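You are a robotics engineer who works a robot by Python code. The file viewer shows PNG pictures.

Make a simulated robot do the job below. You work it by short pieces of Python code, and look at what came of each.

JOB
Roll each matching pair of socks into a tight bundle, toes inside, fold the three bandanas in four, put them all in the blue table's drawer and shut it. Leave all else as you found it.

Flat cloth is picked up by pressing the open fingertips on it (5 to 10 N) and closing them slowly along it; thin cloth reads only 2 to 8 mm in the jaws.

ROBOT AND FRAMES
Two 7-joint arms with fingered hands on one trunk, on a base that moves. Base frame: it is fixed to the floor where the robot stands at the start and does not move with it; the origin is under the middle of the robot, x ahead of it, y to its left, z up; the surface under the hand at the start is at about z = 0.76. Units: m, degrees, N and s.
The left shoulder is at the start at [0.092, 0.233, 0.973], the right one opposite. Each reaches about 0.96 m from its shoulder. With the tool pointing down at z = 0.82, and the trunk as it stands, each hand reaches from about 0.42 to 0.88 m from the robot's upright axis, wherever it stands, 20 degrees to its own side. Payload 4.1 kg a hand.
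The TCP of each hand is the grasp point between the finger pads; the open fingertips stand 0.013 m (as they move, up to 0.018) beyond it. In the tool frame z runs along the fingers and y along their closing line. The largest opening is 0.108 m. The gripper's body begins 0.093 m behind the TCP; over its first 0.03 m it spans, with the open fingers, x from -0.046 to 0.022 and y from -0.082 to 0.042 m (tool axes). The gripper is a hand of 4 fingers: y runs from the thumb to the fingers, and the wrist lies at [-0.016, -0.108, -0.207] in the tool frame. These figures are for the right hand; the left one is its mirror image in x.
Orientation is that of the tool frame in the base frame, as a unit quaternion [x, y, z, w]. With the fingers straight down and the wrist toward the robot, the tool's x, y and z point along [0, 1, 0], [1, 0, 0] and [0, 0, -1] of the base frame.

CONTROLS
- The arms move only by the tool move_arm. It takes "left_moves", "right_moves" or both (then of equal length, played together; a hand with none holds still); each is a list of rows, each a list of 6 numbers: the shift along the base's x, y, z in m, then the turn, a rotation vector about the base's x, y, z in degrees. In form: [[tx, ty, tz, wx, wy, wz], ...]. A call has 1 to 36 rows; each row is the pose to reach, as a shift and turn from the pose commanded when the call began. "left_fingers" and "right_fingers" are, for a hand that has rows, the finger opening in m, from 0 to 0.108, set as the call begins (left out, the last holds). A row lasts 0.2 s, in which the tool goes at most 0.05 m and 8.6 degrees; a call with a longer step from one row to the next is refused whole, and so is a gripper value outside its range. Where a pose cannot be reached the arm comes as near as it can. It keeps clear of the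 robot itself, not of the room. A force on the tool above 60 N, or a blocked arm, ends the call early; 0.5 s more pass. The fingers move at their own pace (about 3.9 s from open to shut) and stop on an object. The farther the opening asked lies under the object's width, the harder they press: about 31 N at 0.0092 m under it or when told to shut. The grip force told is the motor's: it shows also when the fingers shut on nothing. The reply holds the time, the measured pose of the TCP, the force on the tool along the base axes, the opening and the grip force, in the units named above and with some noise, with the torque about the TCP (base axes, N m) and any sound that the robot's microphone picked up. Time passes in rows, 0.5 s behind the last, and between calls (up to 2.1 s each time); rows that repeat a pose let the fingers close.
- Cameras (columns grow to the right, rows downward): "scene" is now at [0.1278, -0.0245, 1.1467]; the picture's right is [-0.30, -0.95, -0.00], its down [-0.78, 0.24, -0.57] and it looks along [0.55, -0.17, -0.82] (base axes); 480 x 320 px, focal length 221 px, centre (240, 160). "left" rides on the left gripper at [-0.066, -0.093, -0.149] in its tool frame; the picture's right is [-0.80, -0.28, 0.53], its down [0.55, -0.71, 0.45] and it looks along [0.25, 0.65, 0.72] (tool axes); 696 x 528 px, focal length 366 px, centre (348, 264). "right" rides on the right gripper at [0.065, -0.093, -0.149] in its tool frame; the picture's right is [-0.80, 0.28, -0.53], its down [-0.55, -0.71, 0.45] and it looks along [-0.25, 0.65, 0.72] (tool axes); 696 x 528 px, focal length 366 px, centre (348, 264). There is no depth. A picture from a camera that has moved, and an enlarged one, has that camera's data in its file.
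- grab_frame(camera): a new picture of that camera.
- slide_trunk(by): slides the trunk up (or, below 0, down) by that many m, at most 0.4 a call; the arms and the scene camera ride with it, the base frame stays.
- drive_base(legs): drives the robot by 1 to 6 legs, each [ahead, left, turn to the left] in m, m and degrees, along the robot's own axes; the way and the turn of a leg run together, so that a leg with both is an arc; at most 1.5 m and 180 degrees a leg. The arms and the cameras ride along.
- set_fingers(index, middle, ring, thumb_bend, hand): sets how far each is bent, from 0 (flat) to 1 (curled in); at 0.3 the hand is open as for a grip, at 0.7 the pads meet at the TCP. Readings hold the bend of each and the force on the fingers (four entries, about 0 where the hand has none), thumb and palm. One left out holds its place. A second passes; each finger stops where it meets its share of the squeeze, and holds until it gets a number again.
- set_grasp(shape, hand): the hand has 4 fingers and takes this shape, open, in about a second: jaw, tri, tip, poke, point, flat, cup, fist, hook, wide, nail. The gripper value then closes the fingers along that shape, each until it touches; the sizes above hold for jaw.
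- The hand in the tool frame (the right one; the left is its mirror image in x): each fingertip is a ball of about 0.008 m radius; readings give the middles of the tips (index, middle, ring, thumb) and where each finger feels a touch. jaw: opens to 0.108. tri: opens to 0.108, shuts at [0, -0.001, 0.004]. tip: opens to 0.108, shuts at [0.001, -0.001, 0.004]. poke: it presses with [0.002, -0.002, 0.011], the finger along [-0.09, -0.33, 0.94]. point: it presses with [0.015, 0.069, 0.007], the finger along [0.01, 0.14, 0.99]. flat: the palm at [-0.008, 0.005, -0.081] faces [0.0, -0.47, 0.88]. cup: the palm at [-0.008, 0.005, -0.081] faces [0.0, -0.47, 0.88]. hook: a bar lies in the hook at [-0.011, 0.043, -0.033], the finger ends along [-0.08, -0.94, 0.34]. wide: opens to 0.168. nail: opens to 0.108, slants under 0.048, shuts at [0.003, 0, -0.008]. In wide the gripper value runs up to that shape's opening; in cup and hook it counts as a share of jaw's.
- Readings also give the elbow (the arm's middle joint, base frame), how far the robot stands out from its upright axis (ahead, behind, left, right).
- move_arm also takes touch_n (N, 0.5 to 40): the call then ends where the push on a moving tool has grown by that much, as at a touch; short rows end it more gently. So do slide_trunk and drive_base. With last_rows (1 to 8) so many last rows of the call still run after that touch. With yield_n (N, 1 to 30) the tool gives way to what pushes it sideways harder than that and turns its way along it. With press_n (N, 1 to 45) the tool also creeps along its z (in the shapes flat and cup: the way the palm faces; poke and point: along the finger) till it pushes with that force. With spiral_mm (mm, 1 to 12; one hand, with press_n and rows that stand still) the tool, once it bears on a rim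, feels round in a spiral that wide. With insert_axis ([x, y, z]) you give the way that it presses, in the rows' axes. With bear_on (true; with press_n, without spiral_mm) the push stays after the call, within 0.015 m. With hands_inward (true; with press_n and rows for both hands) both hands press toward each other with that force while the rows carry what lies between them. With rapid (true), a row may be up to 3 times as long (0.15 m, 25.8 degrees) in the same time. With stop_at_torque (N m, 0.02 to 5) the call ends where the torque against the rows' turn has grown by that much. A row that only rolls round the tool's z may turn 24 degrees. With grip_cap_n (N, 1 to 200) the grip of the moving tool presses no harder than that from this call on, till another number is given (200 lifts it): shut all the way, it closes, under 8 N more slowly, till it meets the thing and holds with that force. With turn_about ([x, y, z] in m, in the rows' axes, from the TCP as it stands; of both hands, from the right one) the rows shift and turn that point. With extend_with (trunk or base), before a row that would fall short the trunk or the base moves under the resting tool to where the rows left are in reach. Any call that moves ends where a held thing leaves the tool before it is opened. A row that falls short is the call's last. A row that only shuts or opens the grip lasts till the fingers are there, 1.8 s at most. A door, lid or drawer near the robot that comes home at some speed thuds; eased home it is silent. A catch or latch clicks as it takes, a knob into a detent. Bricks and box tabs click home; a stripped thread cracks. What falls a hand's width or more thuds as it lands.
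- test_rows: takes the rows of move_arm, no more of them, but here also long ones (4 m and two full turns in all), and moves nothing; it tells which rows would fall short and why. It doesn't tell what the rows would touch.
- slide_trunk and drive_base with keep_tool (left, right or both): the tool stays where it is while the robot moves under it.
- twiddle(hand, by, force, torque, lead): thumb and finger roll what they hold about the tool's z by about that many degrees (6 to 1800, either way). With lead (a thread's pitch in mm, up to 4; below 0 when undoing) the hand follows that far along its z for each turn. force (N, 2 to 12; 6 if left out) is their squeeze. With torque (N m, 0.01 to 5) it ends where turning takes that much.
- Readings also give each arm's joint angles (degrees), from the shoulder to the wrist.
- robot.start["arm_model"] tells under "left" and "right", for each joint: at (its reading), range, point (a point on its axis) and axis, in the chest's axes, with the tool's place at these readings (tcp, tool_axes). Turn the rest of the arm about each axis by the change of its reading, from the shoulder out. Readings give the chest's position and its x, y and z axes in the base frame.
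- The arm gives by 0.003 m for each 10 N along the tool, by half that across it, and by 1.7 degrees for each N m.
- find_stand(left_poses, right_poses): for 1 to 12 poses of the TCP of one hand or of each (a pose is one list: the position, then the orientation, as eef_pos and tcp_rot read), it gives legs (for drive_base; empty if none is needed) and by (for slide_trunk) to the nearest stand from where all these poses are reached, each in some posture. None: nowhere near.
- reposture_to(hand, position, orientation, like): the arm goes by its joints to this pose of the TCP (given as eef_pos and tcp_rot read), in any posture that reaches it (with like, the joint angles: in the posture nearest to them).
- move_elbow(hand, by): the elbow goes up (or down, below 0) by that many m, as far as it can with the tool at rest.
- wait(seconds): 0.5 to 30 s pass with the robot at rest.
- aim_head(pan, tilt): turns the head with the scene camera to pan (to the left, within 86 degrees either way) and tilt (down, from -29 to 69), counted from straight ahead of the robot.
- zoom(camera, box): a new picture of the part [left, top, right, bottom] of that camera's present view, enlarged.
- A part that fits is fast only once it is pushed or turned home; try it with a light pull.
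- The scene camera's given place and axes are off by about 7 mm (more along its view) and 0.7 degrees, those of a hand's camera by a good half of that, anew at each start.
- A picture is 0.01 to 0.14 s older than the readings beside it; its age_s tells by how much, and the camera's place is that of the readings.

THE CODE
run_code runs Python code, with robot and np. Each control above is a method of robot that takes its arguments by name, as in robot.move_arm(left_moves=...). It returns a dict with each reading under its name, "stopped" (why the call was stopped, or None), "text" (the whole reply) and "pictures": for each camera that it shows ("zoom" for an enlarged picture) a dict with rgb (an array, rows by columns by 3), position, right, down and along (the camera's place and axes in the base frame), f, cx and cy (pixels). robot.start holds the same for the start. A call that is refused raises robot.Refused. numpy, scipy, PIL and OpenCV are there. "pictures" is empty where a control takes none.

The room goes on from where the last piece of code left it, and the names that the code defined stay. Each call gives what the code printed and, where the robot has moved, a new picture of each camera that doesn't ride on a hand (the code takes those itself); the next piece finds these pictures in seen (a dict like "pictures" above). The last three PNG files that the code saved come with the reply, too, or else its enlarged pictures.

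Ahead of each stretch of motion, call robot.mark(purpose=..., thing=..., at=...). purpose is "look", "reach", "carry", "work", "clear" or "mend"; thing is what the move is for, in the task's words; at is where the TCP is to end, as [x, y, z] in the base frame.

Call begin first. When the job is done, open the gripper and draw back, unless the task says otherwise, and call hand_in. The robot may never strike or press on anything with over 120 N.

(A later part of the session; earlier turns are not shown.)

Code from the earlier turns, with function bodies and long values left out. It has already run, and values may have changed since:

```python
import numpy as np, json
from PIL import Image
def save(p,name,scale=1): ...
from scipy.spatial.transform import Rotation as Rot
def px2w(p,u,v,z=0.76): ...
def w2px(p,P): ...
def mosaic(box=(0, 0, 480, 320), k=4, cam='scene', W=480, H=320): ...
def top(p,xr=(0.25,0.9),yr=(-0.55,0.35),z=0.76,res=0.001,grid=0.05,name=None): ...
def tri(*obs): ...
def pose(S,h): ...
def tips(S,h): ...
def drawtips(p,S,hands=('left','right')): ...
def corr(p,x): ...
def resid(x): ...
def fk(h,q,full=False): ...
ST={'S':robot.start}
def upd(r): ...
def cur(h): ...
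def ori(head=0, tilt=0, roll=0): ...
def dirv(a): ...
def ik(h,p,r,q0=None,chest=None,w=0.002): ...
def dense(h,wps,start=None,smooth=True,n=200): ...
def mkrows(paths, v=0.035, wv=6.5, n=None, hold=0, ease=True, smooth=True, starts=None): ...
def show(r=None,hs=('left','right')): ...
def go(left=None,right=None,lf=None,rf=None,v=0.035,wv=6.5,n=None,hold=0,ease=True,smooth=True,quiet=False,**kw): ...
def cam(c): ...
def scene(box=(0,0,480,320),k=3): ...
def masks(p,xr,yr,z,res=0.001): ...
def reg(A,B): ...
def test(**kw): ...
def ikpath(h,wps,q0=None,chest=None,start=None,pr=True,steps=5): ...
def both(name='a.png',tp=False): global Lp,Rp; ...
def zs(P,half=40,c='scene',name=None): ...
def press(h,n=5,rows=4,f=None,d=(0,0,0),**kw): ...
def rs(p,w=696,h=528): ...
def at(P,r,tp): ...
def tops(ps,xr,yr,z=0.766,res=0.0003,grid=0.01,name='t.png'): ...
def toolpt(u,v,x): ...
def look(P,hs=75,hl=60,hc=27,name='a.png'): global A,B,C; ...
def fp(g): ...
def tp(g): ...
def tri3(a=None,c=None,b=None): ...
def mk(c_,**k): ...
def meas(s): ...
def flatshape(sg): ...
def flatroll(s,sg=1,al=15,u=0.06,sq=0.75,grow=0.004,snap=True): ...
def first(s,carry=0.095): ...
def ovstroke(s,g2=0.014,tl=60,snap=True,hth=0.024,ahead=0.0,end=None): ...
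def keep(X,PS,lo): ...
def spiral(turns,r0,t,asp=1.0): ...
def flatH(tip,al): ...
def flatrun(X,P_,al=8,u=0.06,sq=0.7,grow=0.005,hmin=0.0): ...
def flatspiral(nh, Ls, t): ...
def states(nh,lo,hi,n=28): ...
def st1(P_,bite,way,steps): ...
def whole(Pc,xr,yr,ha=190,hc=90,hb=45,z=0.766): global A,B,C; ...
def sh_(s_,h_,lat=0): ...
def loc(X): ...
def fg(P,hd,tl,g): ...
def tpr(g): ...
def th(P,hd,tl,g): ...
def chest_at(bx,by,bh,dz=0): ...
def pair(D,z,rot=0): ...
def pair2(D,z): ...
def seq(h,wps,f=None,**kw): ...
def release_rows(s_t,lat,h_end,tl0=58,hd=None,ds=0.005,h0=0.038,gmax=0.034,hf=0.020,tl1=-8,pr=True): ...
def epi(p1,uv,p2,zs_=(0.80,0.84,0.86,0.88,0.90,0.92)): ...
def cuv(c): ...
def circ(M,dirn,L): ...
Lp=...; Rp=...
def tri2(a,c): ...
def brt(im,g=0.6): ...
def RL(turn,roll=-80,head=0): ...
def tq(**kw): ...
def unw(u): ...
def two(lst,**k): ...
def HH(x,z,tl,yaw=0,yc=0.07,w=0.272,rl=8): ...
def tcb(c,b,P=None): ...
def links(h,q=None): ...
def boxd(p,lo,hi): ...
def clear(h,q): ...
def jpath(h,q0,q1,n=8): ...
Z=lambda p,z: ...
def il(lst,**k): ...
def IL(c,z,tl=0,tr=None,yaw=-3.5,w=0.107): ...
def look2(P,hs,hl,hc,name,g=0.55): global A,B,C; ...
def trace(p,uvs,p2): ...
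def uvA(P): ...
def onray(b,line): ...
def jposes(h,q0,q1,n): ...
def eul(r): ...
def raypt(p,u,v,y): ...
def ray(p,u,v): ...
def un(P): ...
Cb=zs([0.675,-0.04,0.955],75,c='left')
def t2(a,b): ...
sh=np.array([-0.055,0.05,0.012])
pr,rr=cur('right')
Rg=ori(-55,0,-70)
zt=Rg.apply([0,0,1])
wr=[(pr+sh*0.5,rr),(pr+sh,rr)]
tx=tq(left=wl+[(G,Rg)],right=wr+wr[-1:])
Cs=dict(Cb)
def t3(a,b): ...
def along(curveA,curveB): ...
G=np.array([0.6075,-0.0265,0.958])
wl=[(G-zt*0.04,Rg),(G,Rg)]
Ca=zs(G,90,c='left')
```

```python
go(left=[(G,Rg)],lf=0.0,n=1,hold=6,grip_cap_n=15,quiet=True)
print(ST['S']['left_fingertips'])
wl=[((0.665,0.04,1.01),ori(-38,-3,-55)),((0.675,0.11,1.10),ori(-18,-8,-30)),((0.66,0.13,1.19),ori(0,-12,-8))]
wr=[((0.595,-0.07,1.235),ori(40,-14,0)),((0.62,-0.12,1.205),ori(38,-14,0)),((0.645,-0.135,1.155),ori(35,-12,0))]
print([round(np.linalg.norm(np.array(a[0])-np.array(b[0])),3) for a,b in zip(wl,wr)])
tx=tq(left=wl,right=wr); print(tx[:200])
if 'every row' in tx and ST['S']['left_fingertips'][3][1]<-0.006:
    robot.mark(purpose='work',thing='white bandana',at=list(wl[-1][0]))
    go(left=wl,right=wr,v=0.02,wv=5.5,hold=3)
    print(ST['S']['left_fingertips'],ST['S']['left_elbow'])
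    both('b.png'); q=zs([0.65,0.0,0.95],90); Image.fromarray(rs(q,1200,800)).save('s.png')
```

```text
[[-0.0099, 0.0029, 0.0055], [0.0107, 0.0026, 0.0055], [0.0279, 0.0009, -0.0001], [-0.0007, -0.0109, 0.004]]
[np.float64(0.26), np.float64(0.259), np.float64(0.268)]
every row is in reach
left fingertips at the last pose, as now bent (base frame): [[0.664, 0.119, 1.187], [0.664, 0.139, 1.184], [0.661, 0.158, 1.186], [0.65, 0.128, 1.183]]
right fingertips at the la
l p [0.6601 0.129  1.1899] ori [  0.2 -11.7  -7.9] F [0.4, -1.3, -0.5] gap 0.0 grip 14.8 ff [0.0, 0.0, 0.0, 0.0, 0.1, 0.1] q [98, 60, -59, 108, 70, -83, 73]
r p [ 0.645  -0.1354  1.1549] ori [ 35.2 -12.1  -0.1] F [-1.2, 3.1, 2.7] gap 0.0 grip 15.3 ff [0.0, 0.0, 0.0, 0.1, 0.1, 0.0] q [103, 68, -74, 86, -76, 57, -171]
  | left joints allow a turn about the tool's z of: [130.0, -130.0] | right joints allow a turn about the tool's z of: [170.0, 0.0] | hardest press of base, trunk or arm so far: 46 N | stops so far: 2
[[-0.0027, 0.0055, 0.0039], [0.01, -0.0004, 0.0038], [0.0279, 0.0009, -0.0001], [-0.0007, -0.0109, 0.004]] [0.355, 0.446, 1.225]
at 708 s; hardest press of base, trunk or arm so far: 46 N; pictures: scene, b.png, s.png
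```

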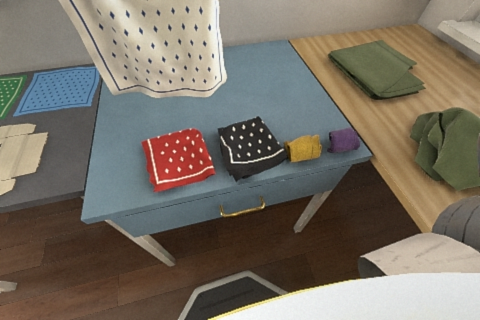

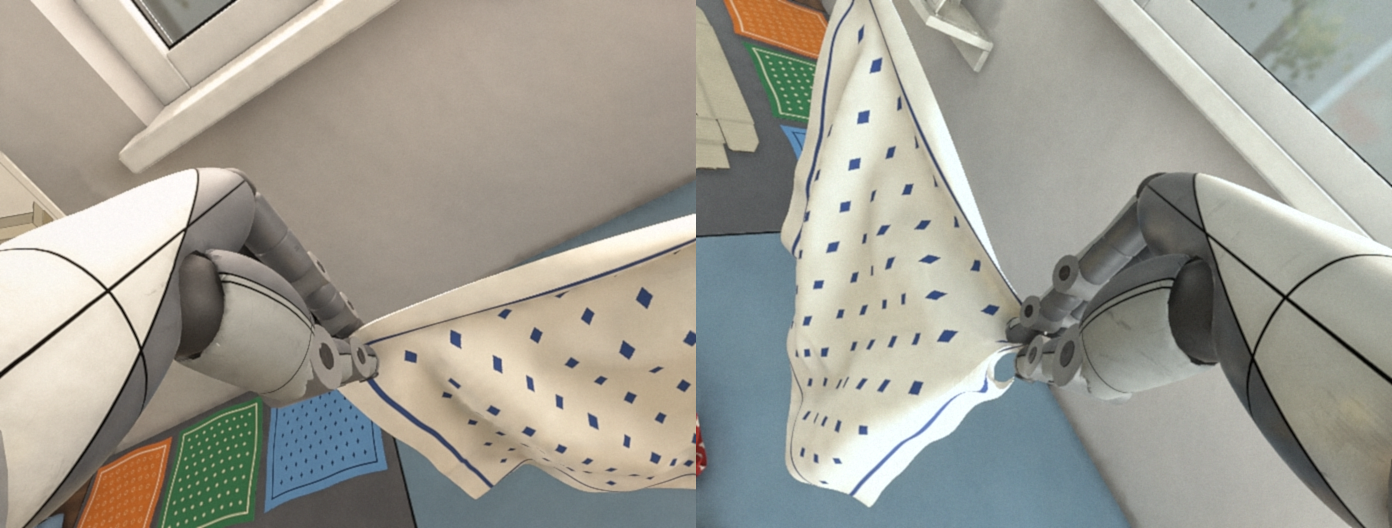

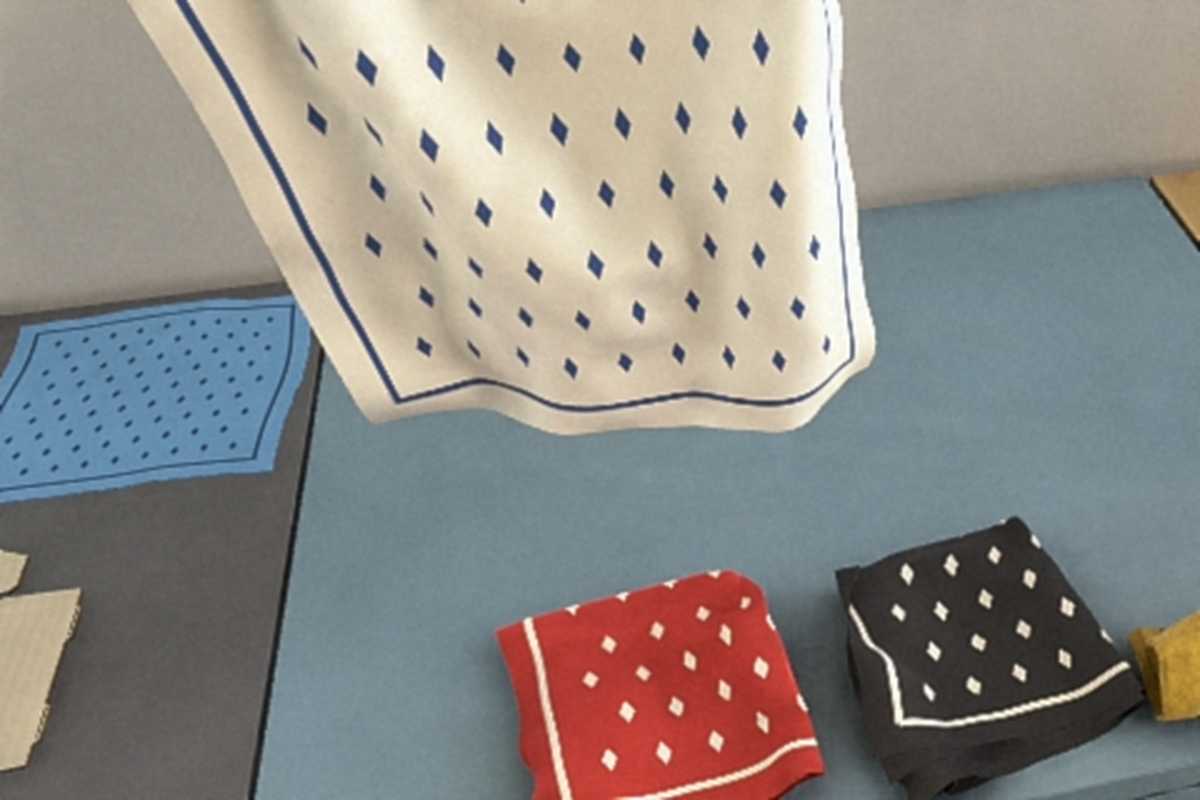

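```python
print(tri((q,398/2.5,401/2.5),(Lp,492,486)),tri((q,375/2.5,422/2.5),(Lp,476,499)),tri((q,853/2.5,358/2.5),(Rp,850-696,494)),tri((q,873/2.5,362/2.5),(Rp,868-696,507)))
a=zs(cur('right')[0],75,c='right'); Image.fromarray(rs(a,928,704)).save('a.png')
```

```text
(array([0.6741, 0.1322, 0.8722]), [0.0075, 0.0075]) (array([0.673 , 0.1526, 0.8605]), [0.0053, 0.0053]) (array([ 0.6244, -0.1351,  0.8814]), [0.0003, 0.0003]) (array([ 0.6381, -0.1522,  0.8655]), [0.0014, 0.0014])
at 709 s; hardest press of base, trunk or arm so far: 46 N; pictures: a.png
```

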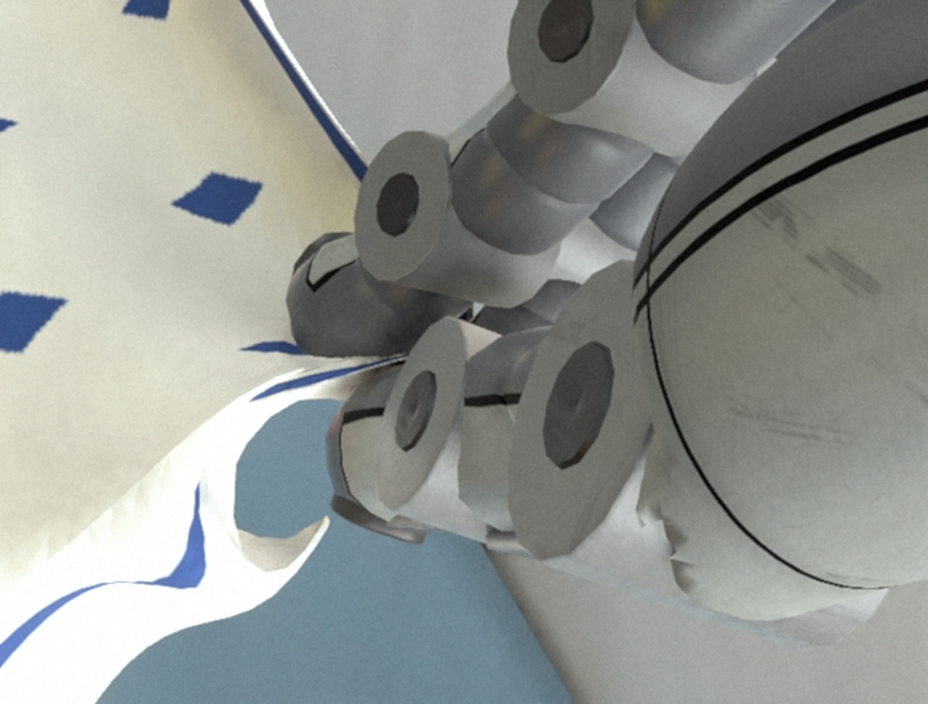

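```python
wl=[((0.665,0.075,1.225),ori(0,-12,-5)),((0.67,0.025,1.24),ori(0,-10,0))]
wr=[((0.65,-0.125,1.075),ori(30,-8,15)),((0.655,-0.075,1.01),ori(22,-5,30))]
print([round(np.linalg.norm(np.array(a[0])-np.array(b[0])),3) for a,b in zip(wl,wr)])
wr2=[((0.645,-0.115,1.035),ori(15,-4,35)),((0.63,-0.16,1.02),ori(-10,0,55))]
tx=tq(left=wl+wl[-1:]*2,right=wr+wr2); print(tx[:200])
if 'every row' in tx:
    robot.mark(purpose='mend',thing='white bandana (bunched corner)',at=list(wr2[-1][0]))
    go(left=wl,right=wr,v=0.02,wv=6)
    go(right=[wr[-1]],rf=0.027,n=1,hold=4,quiet=True)
    go(right=wr2,v=0.02,hold=5)
    print(ST['S']['left_fingertips'],ST['S']['left_elbow'])
    both('b.png'); q=zs([0.67,0.0,0.95],70); Image.fromarray(rs(q,1200,800)).save('s.png')
```

```text
[np.float64(0.25), np.float64(0.251)]
every row is in reach
left fingertips at the last pose, as now bent (base frame): [[0.676, 0.024, 1.236], [0.67, 0.036, 1.236], [0.67, 0.054, 1.24], [0.66, 0.025, 1.234]]
right fingertips at the last 
l p [0.6705 0.0245 1.2392] ori [ -0.3 -10.1  -0.1] F [0.3, 0.4, -0.9] gap 0.0 grip 15.4 ff [0.0, 0.0, 0.0, 0.0, 0.1, 0.0] q [110, 43, -63, 92, 70, -93, 71]
r p [ 0.6548 -0.0748  1.0103] ori [21.9 -5.  30.2] F [-0.9, 2.2, 3.1] gap 0.0 grip 14.8 ff [0.0, 0.1, 0.1, 0.0, 0.0, 0.0] q [85, 62, -74, 86, -69, 41, -157]
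  | left joints allow a turn about the tool's z of: [110.0, -80.0] | right joints allow a turn about the tool's z of: [150.0, -10.0] | hardest press of base, trunk or arm so far: 46 N | stops so far: 2
r p [ 0.6305 -0.1602  1.0202] ori [-9.9 -0.1 54.9] F [-2.1, 4.0, 0.5] gap 0.0288 grip 0.1 ff [0.0, 0.1, 0.1, 0.0, 0.1, 0.0] q [85, 81, -83, 104, -86, 19, -105]
  | right joints allow a turn about the tool's z of: [310.0, -10.0] | hardest press of base, trunk or arm so far: 46 N | stops so far: 2
[[-0.0027, 0.0055, 0.0039], [0.01, -0.0004, 0.0038], [0.0279, 0.0009, -0.0001], [-0.0007, -0.0109, 0.004]] [0.389, 0.324, 1.278]
at 718 s; hardest press of base, trunk or arm so far: 46 N; pictures: scene, b.png, s.png
```

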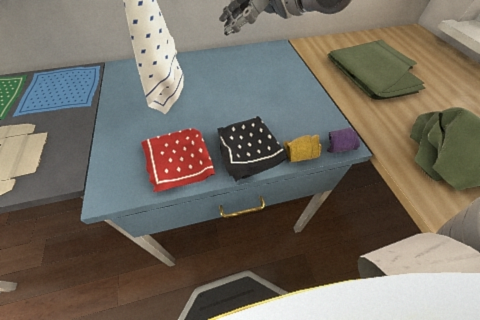

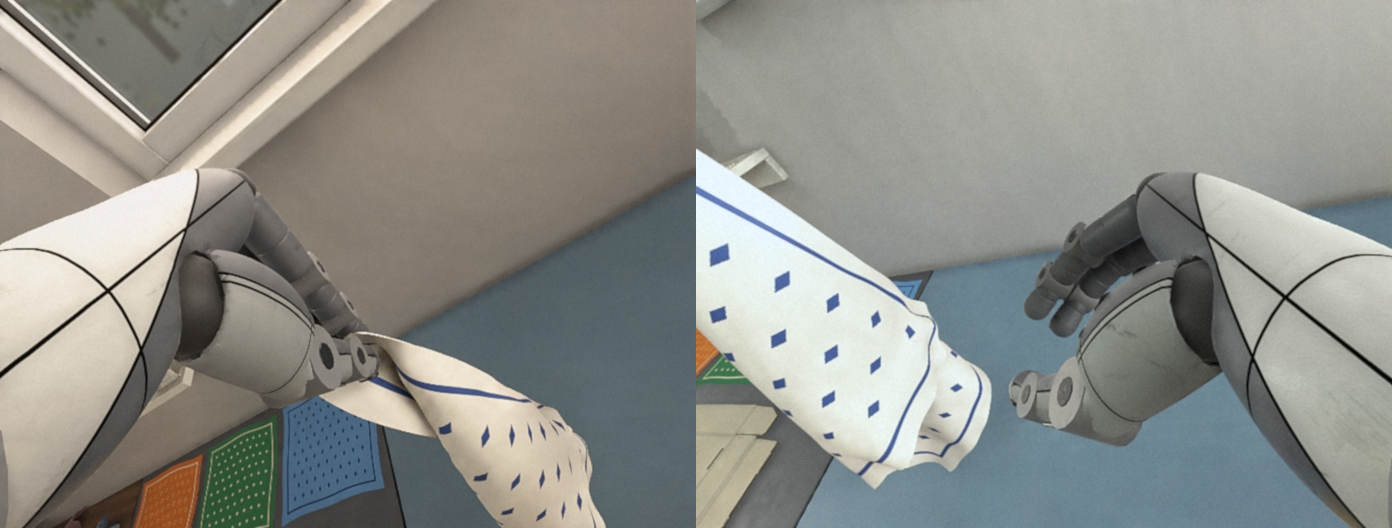

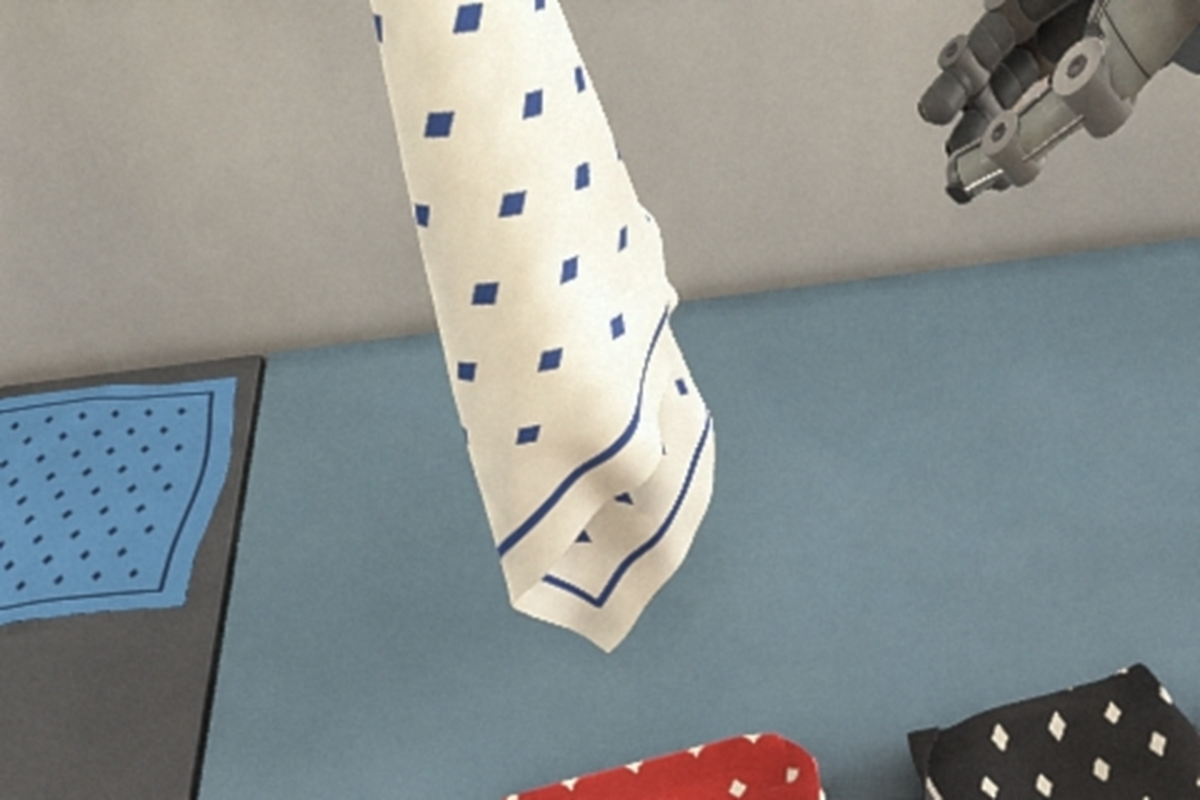

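```python
wl=[((0.665,0.02,1.24),ori(-50,-8,0)),((0.655,0.015,1.24),ori(-105,-5,0))]
wr=[((0.625,-0.15,1.0),ori(-14,0,58)),((0.62,-0.14,0.985),ori(-18,0,62))]
tx=tq(left=wl,right=wr); print(tx[:200])
if 'every row' in tx:
    robot.mark(purpose='reach',thing='white bandana (second corner)',at=list(wr[-1][0]))
    go(left=wl,right=wr,v=0.02,wv=6,hold=6)
    both('b.png'); look2([0.635,-0.02,0.95],110,70,35,'a.png',g=1.3)
```

```text
every row is in reach
left fingertips at the last pose, as now bent (base frame): [[0.652, 0.012, 1.235], [0.665, 0.015, 1.237], [0.682, 0.009, 1.24], [0.657, 0.027, 1.235]]
right fingertips at the la
l p [0.6569 0.0147 1.2409] ori [-105.    -4.7    0.2] F [-0.4, 1.6, 0.2] gap 0.0 grip 14.2 ff [0.0, 0.0, 0.0, 0.1, 0.0, 0.1] q [116, 19, -21, 17, 93, -114, -60]
r p [ 0.6197 -0.1397  0.9849] ori [-18.   -0.1  62.1] F [-1.7, 3.7, -0.4] gap 0.0288 grip 0.2 ff [0.0, 0.1, 0.0, 0.1, 0.0, 0.0] q [74, 78, -68, 116, -132, 28, -55]
  | left joints allow a turn about the tool's z of: [0.0, 0.0] | right joints allow a turn about the tool's z of: [360.0, -170.0] | hardest press of base, trunk or arm so far: 46 N | stops so far: 2
at 724 s; hardest press of base, trunk or arm so far: 46 N; pictures: scene, b.png, a.png
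```

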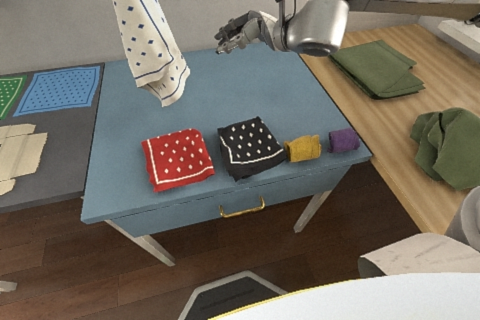

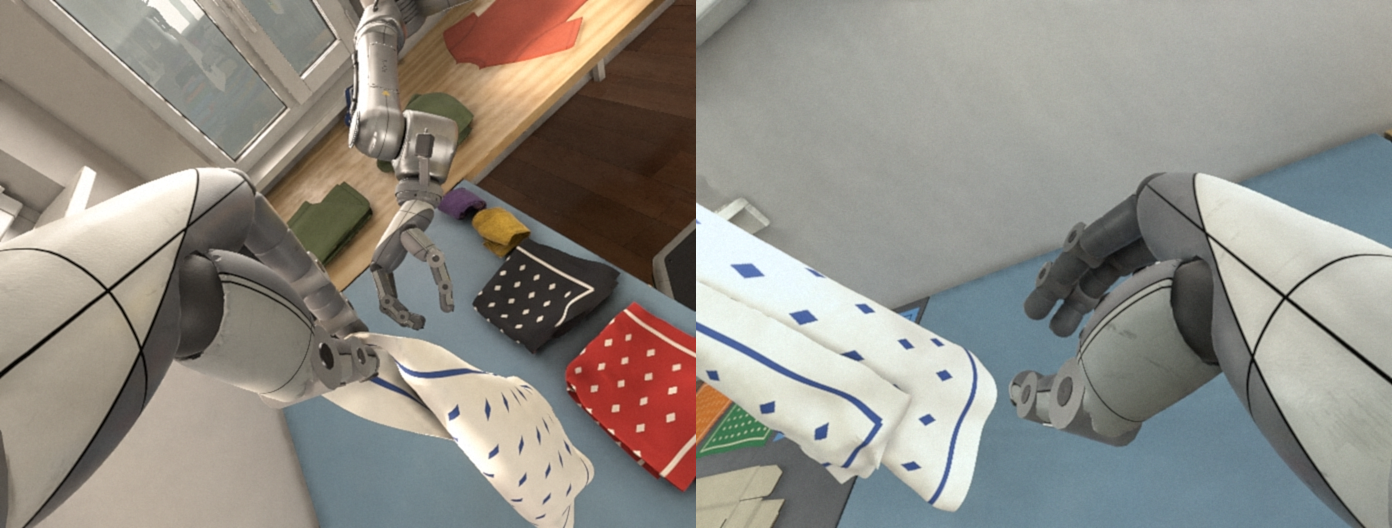

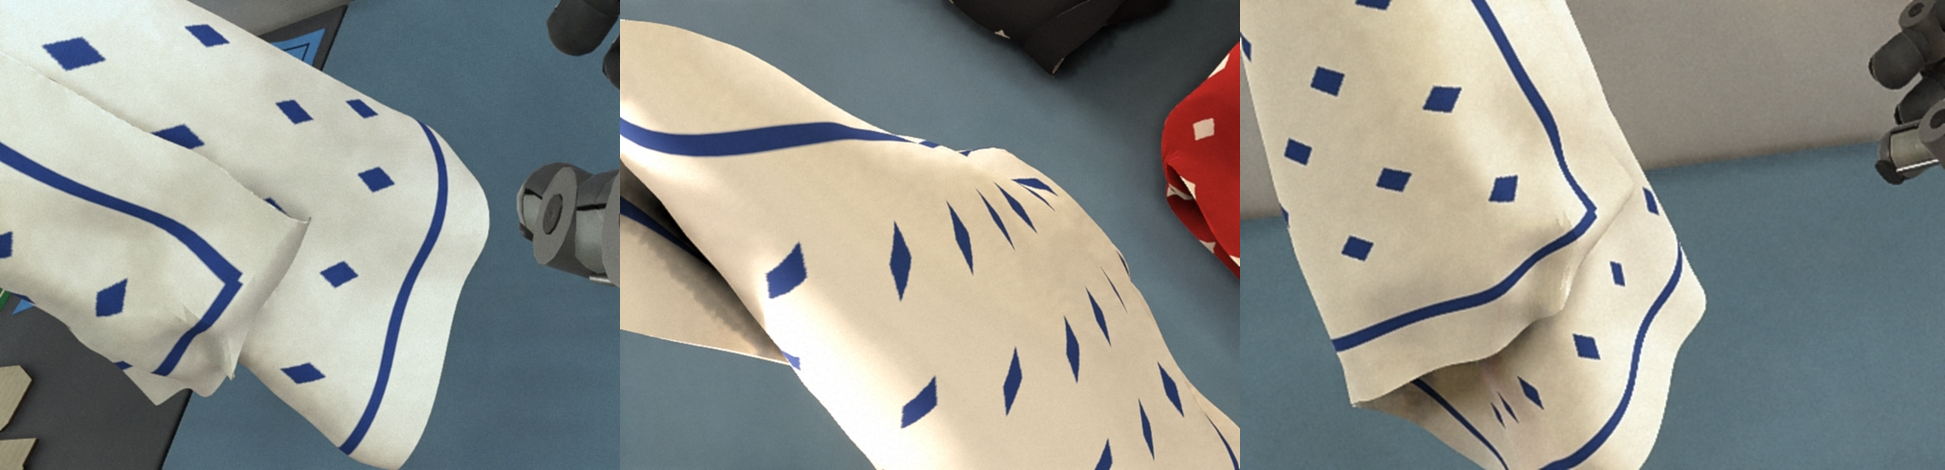

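```python
for nm,kw in [('bc',dict(a=(241,280),b=(1596,212))),('tip',dict(a=(311,219),b=(1633,186))),('d1',dict(a=(112,299),b=(1503,188))),('d2',dict(a=(3,245),b=(1442,99))),('bkink',dict(a=(165,218),b=(1555,135))),('bb',dict(a=(160,374),b=(1500,290))),('ek',dict(a=(232,378),b=(1560,305))),
  ('i1',dict(a=(376,180),b=(1651,201))),('i2',dict(a=(339,274),b=(1617,272))),('i3',dict(a=(302,373),b=(1587,346)))]:
    print(nm,tri3(**kw))
a=zs([0.63,-0.02,0.96],55,c='right'); b=zs([0.63,-0.02,0.96],16)
Image.fromarray(np.hstack([brt(rs(a,928,704),2.2),brt(rs(b,1056,704),2.2)])).save('a.png')
```

```text
bc (array([ 0.609 , -0.0235,  0.9726]), [0.0005, 0.0005])
tip (array([ 0.6263, -0.0384,  0.9692]), [0.0013, 0.0013])
d1 (array([0.6022, 0.0038, 0.9893]), [0.0005, 0.0005])
d2 (array([0.606 , 0.0142, 1.0179]), [0.0006, 0.0006])
bkink (array([ 0.6161, -0.0164,  0.9974]), [0.0, 0.0])
bb (array([0.5959, 0.0143, 0.9583]), [0.0002, 0.0002])
ek (array([ 0.5955, -0.004 ,  0.9488]), [0.0009, 0.0009])
i1 (array([ 0.6476, -0.0438,  0.9517]), [0.0003, 0.0003])
i2 (array([ 0.6261, -0.0256,  0.9391]), [0.0004, 0.0004])
i3 (array([ 0.6037, -0.0086,  0.9265]), [0.0002, 0.0002])
at 724 s; hardest press of base, trunk or arm so far: 46 N; pictures: a.png
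```

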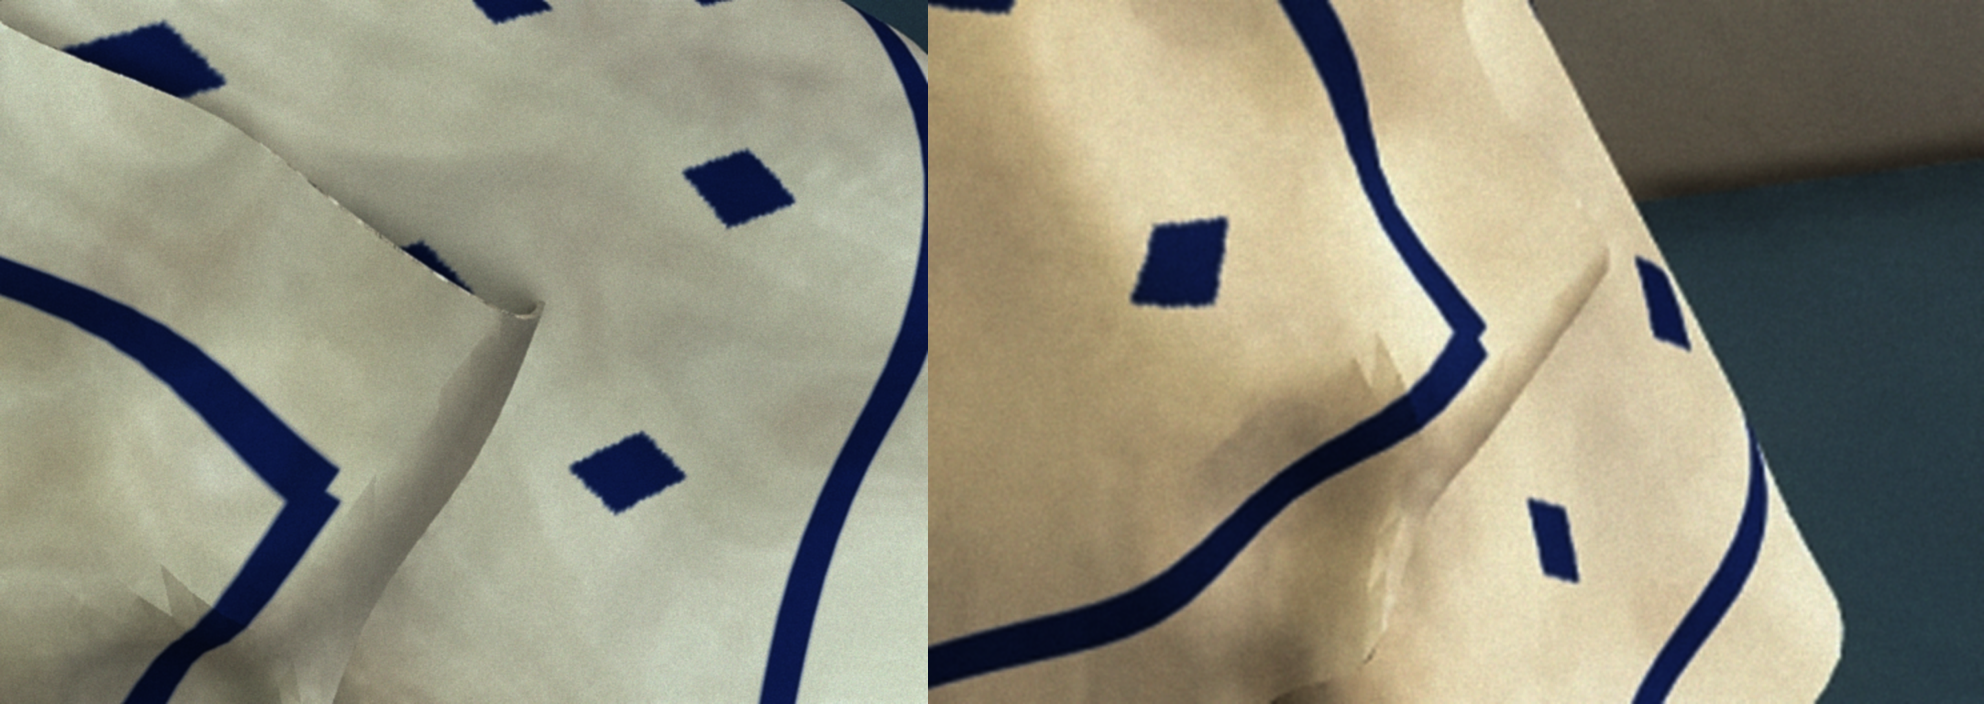

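```python
Rg=ori(28,0,70)
wr=[((0.64,-0.11,0.99),ori(10,0,66)),((0.648,-0.079,0.983),Rg),((0.621,-0.047,0.98),Rg)]
tx=tq(right=wr+[((0.60,-0.026,0.978),Rg)]); print(tx[:200]); ikpath('right',wr,steps=2)
if 'every row' in tx:
    robot.mark(purpose='reach',thing='white bandana (second corner)',at=[0.60,-0.026,0.978])
    go(right=wr,v=0.012,wv=5,hold=2)
    print(tips(ST['S'],'right'))
    look2([0.62,-0.03,0.975],90,45,22,'a.png',g=1.8)
```

```text
every row is in reach
right fingertips at the last pose, as now bent (base frame): [[0.615, -0.01, 0.985], [0.618, -0.016, 0.967], [0.624, -0.024, 0.953], [0.579, -0.034, 0.976]]
r [ 0.64 -0.11  0.99] [10.  0. 66.] [  48   56  -37   88  -65   40 -151] err 0.000 0.0 elb [ 0.31 -0.51  0.97]
r [ 0.648 -0.079  0.983] [28.  0. 70.] [  52   41  -31   69  -58   62 -170] err 0.000 0.0 elb [ 0.36 -0.43  0.93]
r [ 0.621 -0.047  0.98 ] [28.  0. 70.] [  50   41  -33   77  -60   57 -165] err 0.000 0.0 elb [ 0.35 -0.43  0.92]
r p [ 0.6207 -0.047   0.98  ] ori [27.9  0.3 70. ] F [-1.2, 3.9, -1.8] gap 0.0288 grip 0.0 ff [0.1, 0.0, 0.0, 0.1, 0.1, 0.0] q [109, 52, -126, 81, -137, -47, -40]
  | right joints allow a turn about the tool's z of: [90.0, -100.0] | hardest press of base, trunk or arm so far: 46 N | stops so far: 2
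[[ 0.6358 -0.0312  0.9868]
 [ 0.6393 -0.0376  0.9686]
 [ 0.6452 -0.0448  0.9543]
 [ 0.5999 -0.0549  0.9782]]
at 729 s; hardest press of base, trunk or arm so far: 46 N; pictures: scene, a.png
```

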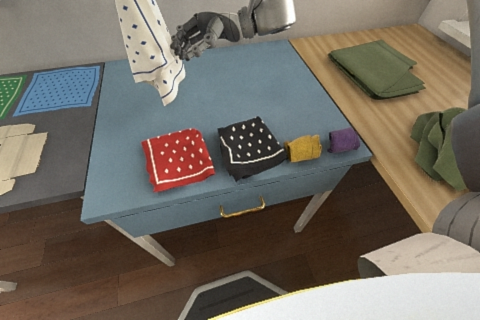

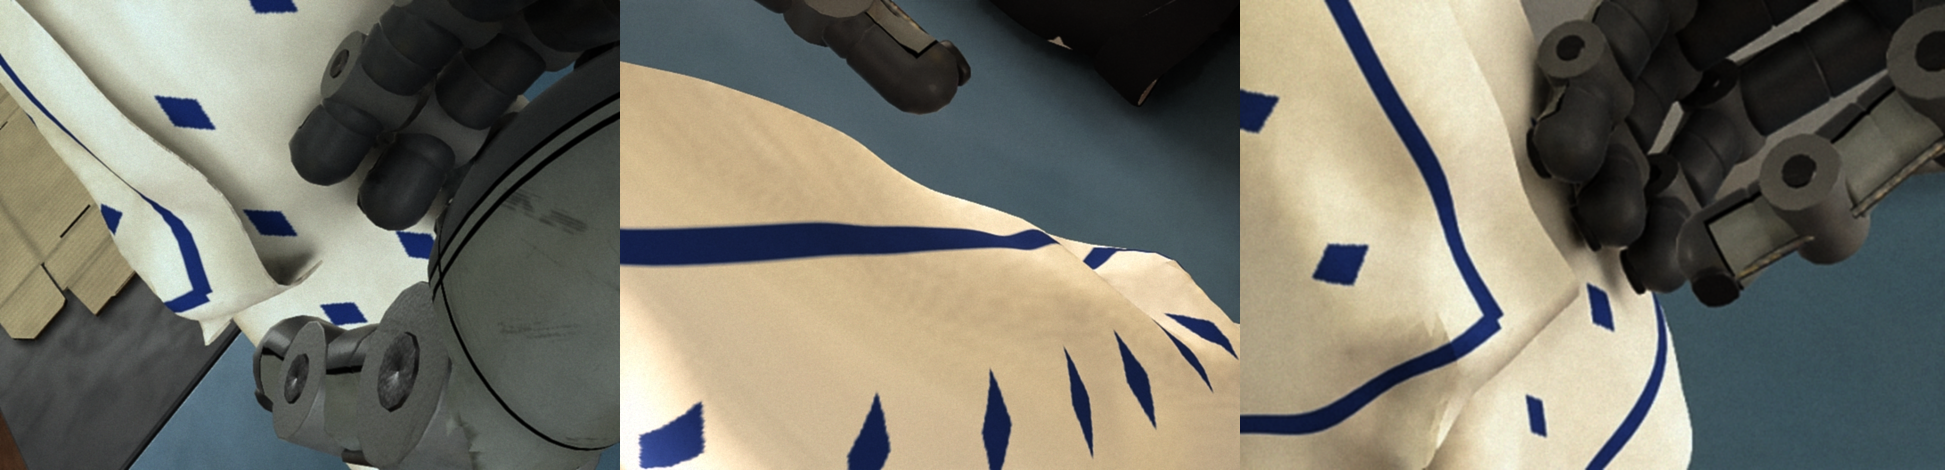

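```python
p,r=cur('right')
def tf(P): return np.round(r.inv().apply(np.array(P)-p),4)
for nm,kw in [('bc',dict(a=(207,300),b=(1500,320))),('tip',dict(a=(322,261),b=(1582,283))),('edge',dict(a=(240,215),b=(1540,235))),('edge',dict(a=(195,170),b=(1515,170))),('bk',dict(a=(165,207),b=(1445,205))),('d1',dict(a=(110,218),b=(1340,264))),('i2',dict(a=(343,313),b=(1536,415))),('i1',dict(a=(415,246),b=(1601,307)))]:
    P,e=tri3(**kw); print(nm,P,tf(P),e)
```

```text
bc [ 0.5972 -0.0075  0.9713] [ 0.0076 -0.0023  0.0461] [0.0011, 0.0011]
tip [ 0.6185 -0.0256  0.9652] [-0.007   0.0081  0.0238] [0.0003, 0.0003]
edge [ 0.6137 -0.0183  0.9823] [0.012  0.0072 0.0261] [0.002, 0.002]
edge [ 0.6143 -0.0167  0.9967] [0.0259 0.0084 0.0222] [0.0022, 0.0022]
bk [ 0.6067 -0.0025  0.9922] [0.0272 0.0084 0.0389] [0.0011, 0.0011]
d1 [0.5975 0.0207 0.9887] [0.0325 0.0111 0.0634] [0.0006, 0.0006]
i2 [ 0.6153 -0.0087  0.9375] [-0.0274  0.0133  0.0487] [0.0006, 0.0006]
i1 [ 0.6353 -0.0286  0.949 ] [-0.0258  0.0217  0.0195] [0.0005, 0.0005]
at 729 s; hardest press of base, trunk or arm so far: 46 N; pictures: none, as the robot has not moved
```

```python
Rg2=Rg*Rot.from_euler('z',12,degrees=True)
wr=[(p+r.apply([0.006,-0.006,0.012]),Rg2),(p+r.apply([0.009,-0.010,0.026]),Rg2),(p+r.apply([0.010,-0.015,0.038]),Rg2)]
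print(tq(right=wr)[:100])
go(right=wr,v=0.006,wv=3,hold=2)
look2(cur('right')[0],90,45,22,'a.png',g=1.8)
```

```text
every row is in reach
right fingertips at the last pose, as now bent (base frame): [[0.607, -0.004, 
r p [ 0.5895 -0.0192  0.9768] ori [24.3 10.9 69.7] F [0.9, 3.8, -1.3] gap 0.0288 grip 0.0 ff [0.1, 0.0, 0.0, 0.0, 0.0, 0.0] q [116, 50, -130, 89, -135, -39, -31]
  | right joints allow a turn about the tool's z of: [130.0, -120.0] | hardest press of base, trunk or arm so far: 46 N | stops so far: 2
at 732 s; hardest press of base, trunk or arm so far: 46 N; pictures: scene, a.png
```

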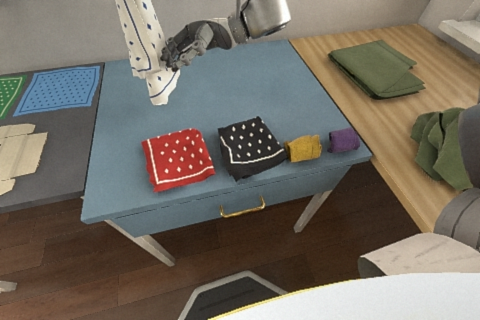

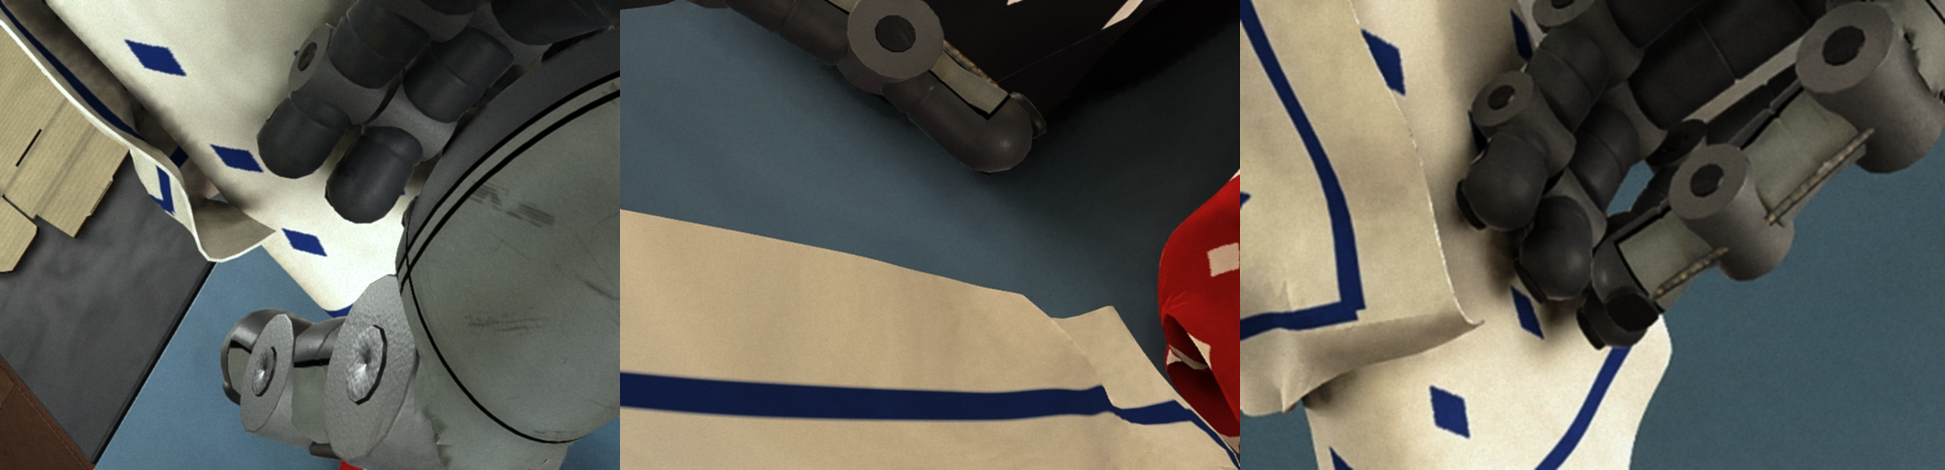

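```python
import inspect
p,r=cur('right'); print(p, eul(r) if 'eul' in globals() else None)
S=ST['S']
print({k:v for k,v in S.items() if k not in ('text','pictures')})
```

```text
[ 0.5895 -0.0192  0.9768] [24. 11. 70.]
{'stopped': None, 't': 731.8, 'left_eef_pos': [0.657, 0.0148, 1.2409], 'left_tcp_rot': [0.99, -0.13, -0.006, 0.044], 'left_wrist_force': [-1.0, -0.1, -0.4], 'left_mean force': [-1.04, -0.11, -0.43], 'left_wrist_torque': [-0.15, -0.22, 0.38], 'left_finger_gap': 0.0, 'left_grip_force': 15.5, 'left_shape': 'jaw', 'left_bend': [0.68, 0.72, 0.72, 0.7], 'left_finger forces': [0.0, 0.0, 0.0, 0.1, 0.1, 0.1], 'left_fingertips': [[-0.0027, 0.0055, 0.0039], [0.0098, -0.0003, 0.0041], [0.0279, 0.0009, -0.0001], [-0.0007, -0.0109, 0.004]], 'left_joint angles': [116.0, 19.0, -20.5, 17.5, 93.1, -114.3, -59.4], 'left_elbow': [0.391, 0.174, 1.291], 'right_eef_pos': [0.5895, -0.0192, 0.9768], 'right_tcp_rot': [0.489, 0.657, 0.243, -0.52], 'right_wrist_force': [0.9, 3.8, -1.3], 'right_mean force': [0.8, 3.73, -1.29], 'right_wrist_torque': [0.51, 0.1, -0.12], 'right_finger_gap': 0.0288, 'right_grip_force': 0.0, 'right_shape': 'jaw', 'right_bend': [0.6, 0.6, 0.6, 0.59], 'right_finger forces': [0.1, 0.0, 0.0, 0.0, 0.0, 0.0], 'right_fingertips': [[0.0088, 0.0207, 0.0041], [-0.0107, 0.0209, 0.0035], [-0.0273, 0.0228, -0.0002], [-0.0009, -0.0221, 0.0032]], 'right_joint angles': [115.8, 50.0, -130.5, 89.2, -134.6, -38.6, -31.3], 'right_elbow': [0.371, -0.371, 1.282], "right joints allow a turn about the tool's z of": [130.0, -120.0], 'trunk travel left (down, up)': [-0.582, 0.358], 'robot x, y, heading': [-0.0318, -0.0015, -0.0], 'stands out': [0.79, 0.29, 0.31, 0.45], 'chest position': [-0.0242, -0.0007, 1.0747], 'chest axes': [[1.0, 0.0006, -0.0051], [-0.0006, 1.0, 0.0008], [0.0051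, -0.0008, 1.0]], 'head pan, tilt': [-17.4, 54.9], 'hardest press of base, trunk or arm so far': '46 N', 'stops so far': 2}
at 732 s; hardest press of base, trunk or arm so far: 46 N; pictures: none, as the robot has not moved
```

```python
p,r=cur('right')
look2(p+r.apply([0,0,0.01]),40,70,110,'a.png')
```

```text
at 732 s; hardest press of base, trunk or arm so far: 46 N; pictures: a.png
```

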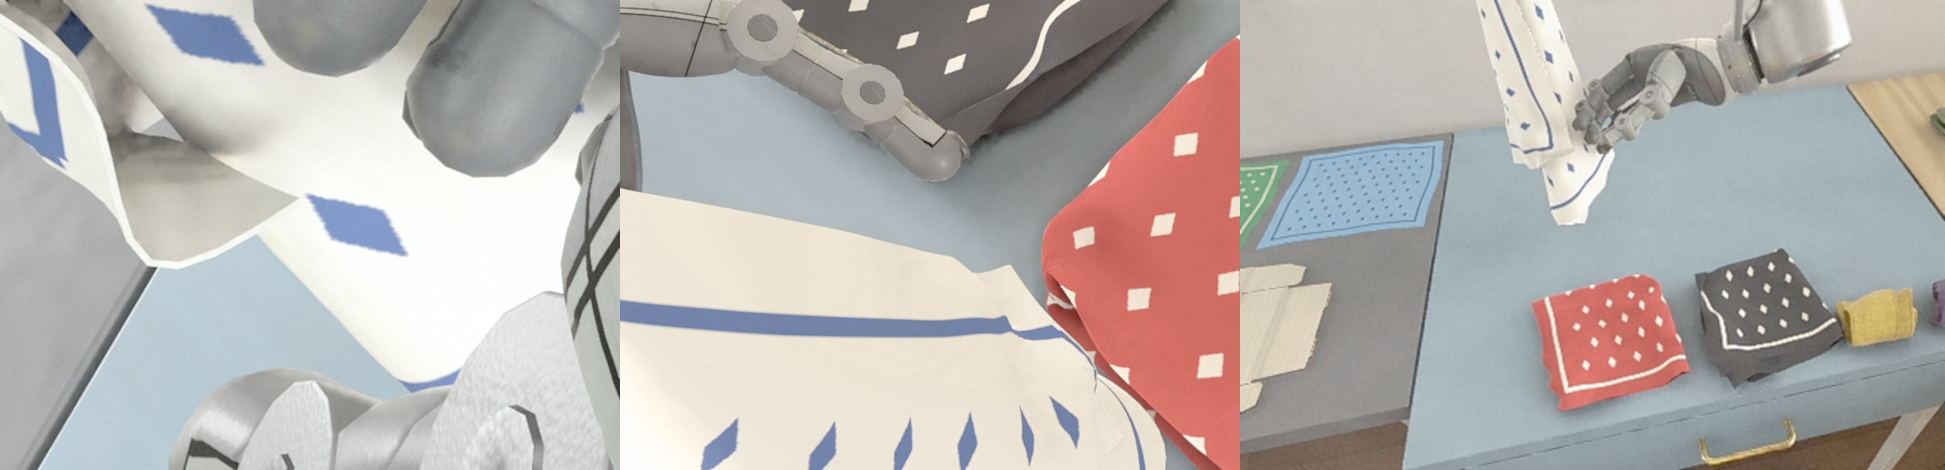

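```python
look2(p+r.apply([0,0,0.02]),90,70,32,'a.png')
```

```text
at 732 s; hardest press of base, trunk or arm so far: 46 N; pictures: a.png
```

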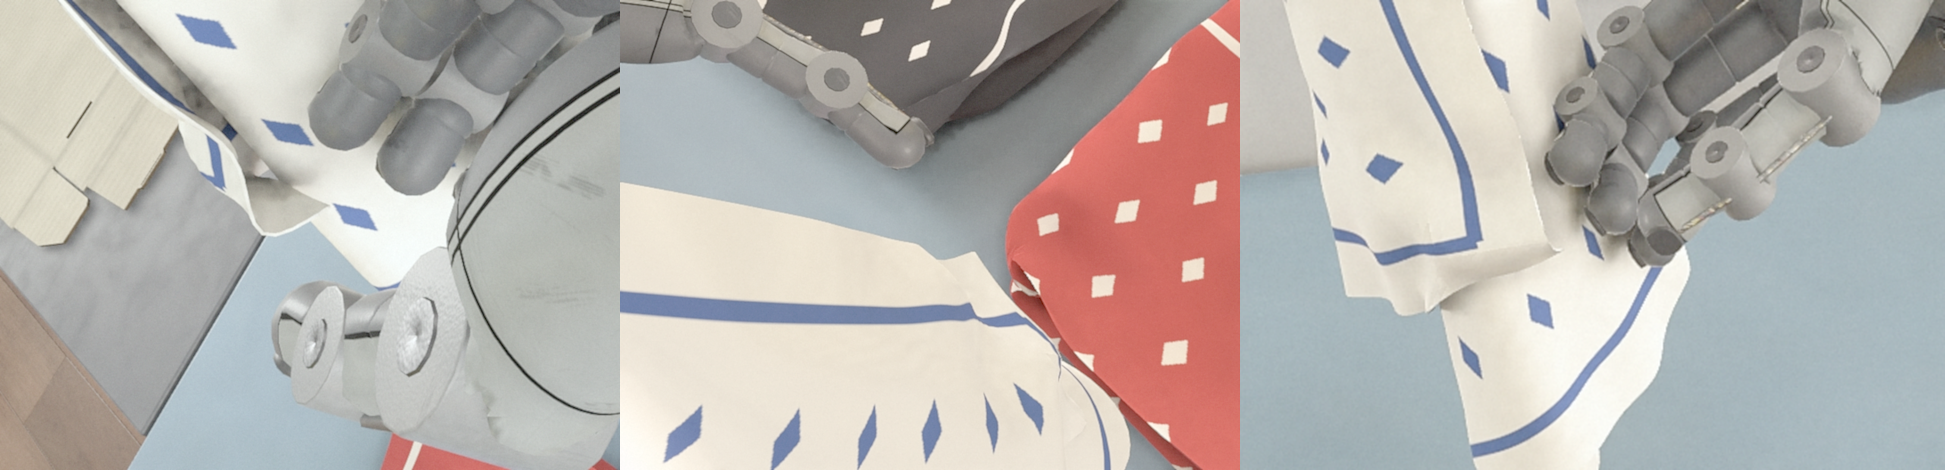

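```python
for nm,a,b in [('bc',(224,187),(1478,243)),('tip1',(330,206),(1561,250)),('tip2',(255,233),(1561,250)),('tip3',(330,206),(1440,305)),('edge',(235,160),(1530,180)),('edge2',(180,105),(1500,100)),('dia',(356,217),(1594,243)),('dia2',(288,133),(1498,72))]:
    o=tri3(a=a,b=b)
    print(nm,o, tf(o[0] if isinstance(o,tuple) else o))
print(r.as_matrix())
```

```text
bc (array([0.5813, 0.03  , 0.9722]), [0.0006, 0.0006]) [0.0148 0.0134 0.0459]
tip1 (array([0.5891, 0.0077, 0.9607]), [0.001, 0.001]) [-0.0043  0.0136  0.0279]
tip2 (array([0.5747, 0.0082, 0.9722]), [0.0018, 0.0018]) [ 0.0062 -0.0013  0.0308]
tip3 (array([0.5946, 0.0442, 0.9377]), [0.0091, 0.0091]) [-0.0112  0.0376  0.0635]
edge (array([0.5864, 0.0107, 0.9868]), [0.0001, 0.0001]) [0.0208 0.0074 0.0227]
edge2 (array([0.5906, 0.0115, 1.0071]), [0.0019, 0.0019]) [0.0399 0.0076 0.0146]
dia (array([ 0.5892, -0.0025,  0.9614]), [0.0007, 0.0007]) [-0.0077  0.0094  0.0192]
dia2 (array([0.6002, 0.0041, 0.9993]), [0.0135, 0.0135]) [0.03   0.0147 0.0068]
[[ 0.0188  0.8951 -0.4455]
 [ 0.3897  0.4038  0.8277]
 [ 0.9207 -0.1892 -0.3412]]
at 732 s; hardest press of base, trunk or arm so far: 46 N; pictures: none, as the robot has not moved
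```

```python
for nm,a,b in [('dia',(356,217),(1541,311)),('dia2',(288,133),(1594,243)),('dia2b',(288,133),(1541,311)),('dia3',(210,32),(1498,72)),('bot',(385,288),(1660,270)),('bot2',(385,288),(1475,450))]:
    o=tri3(a=a,b=b)
    print(nm,o, tf(o[0] if isinstance(o,tuple) else o))
A2=zs(p+r.apply([0.005,0.01,0.03]),55,c='right'); B2=zs(p+r.apply([0.005,0.01,0.03]),20)
Image.fromarray(np.hstack([brt(rs(A2,930,705),0.8),brt(rs(B2,1057,705),0.8)])).save('a.png')
```

```text
dia (array([0.5911, 0.0195, 0.9401]), [0.0007, 0.0007]) [-0.0187  0.024   0.0438]
dia2 (array([0.5925, 0.0036, 0.971 ]), [0.011, 0.011]) [0.0036 0.013  0.0195]
dia2b (array([0.5948, 0.0264, 0.9513]), [0.0127, 0.0127]) [-0.0056  0.028   0.0441]
dia3 (array([0.6057, 0.0114, 1.0086]), [0.0005, 0.0005]) [0.0415 0.0208 0.0073]
bot (array([ 0.5781, -0.0188,  0.9578]), [0.0014, 0.0014]) [-0.0176 -0.0064  0.0119]
bot2 (array([0.5826, 0.0499, 0.8938]), [0.0065, 0.0065]) [-0.0496  0.0374  0.0886]
at 732 s; hardest press of base, trunk or arm so far: 46 N; pictures: a.png
```

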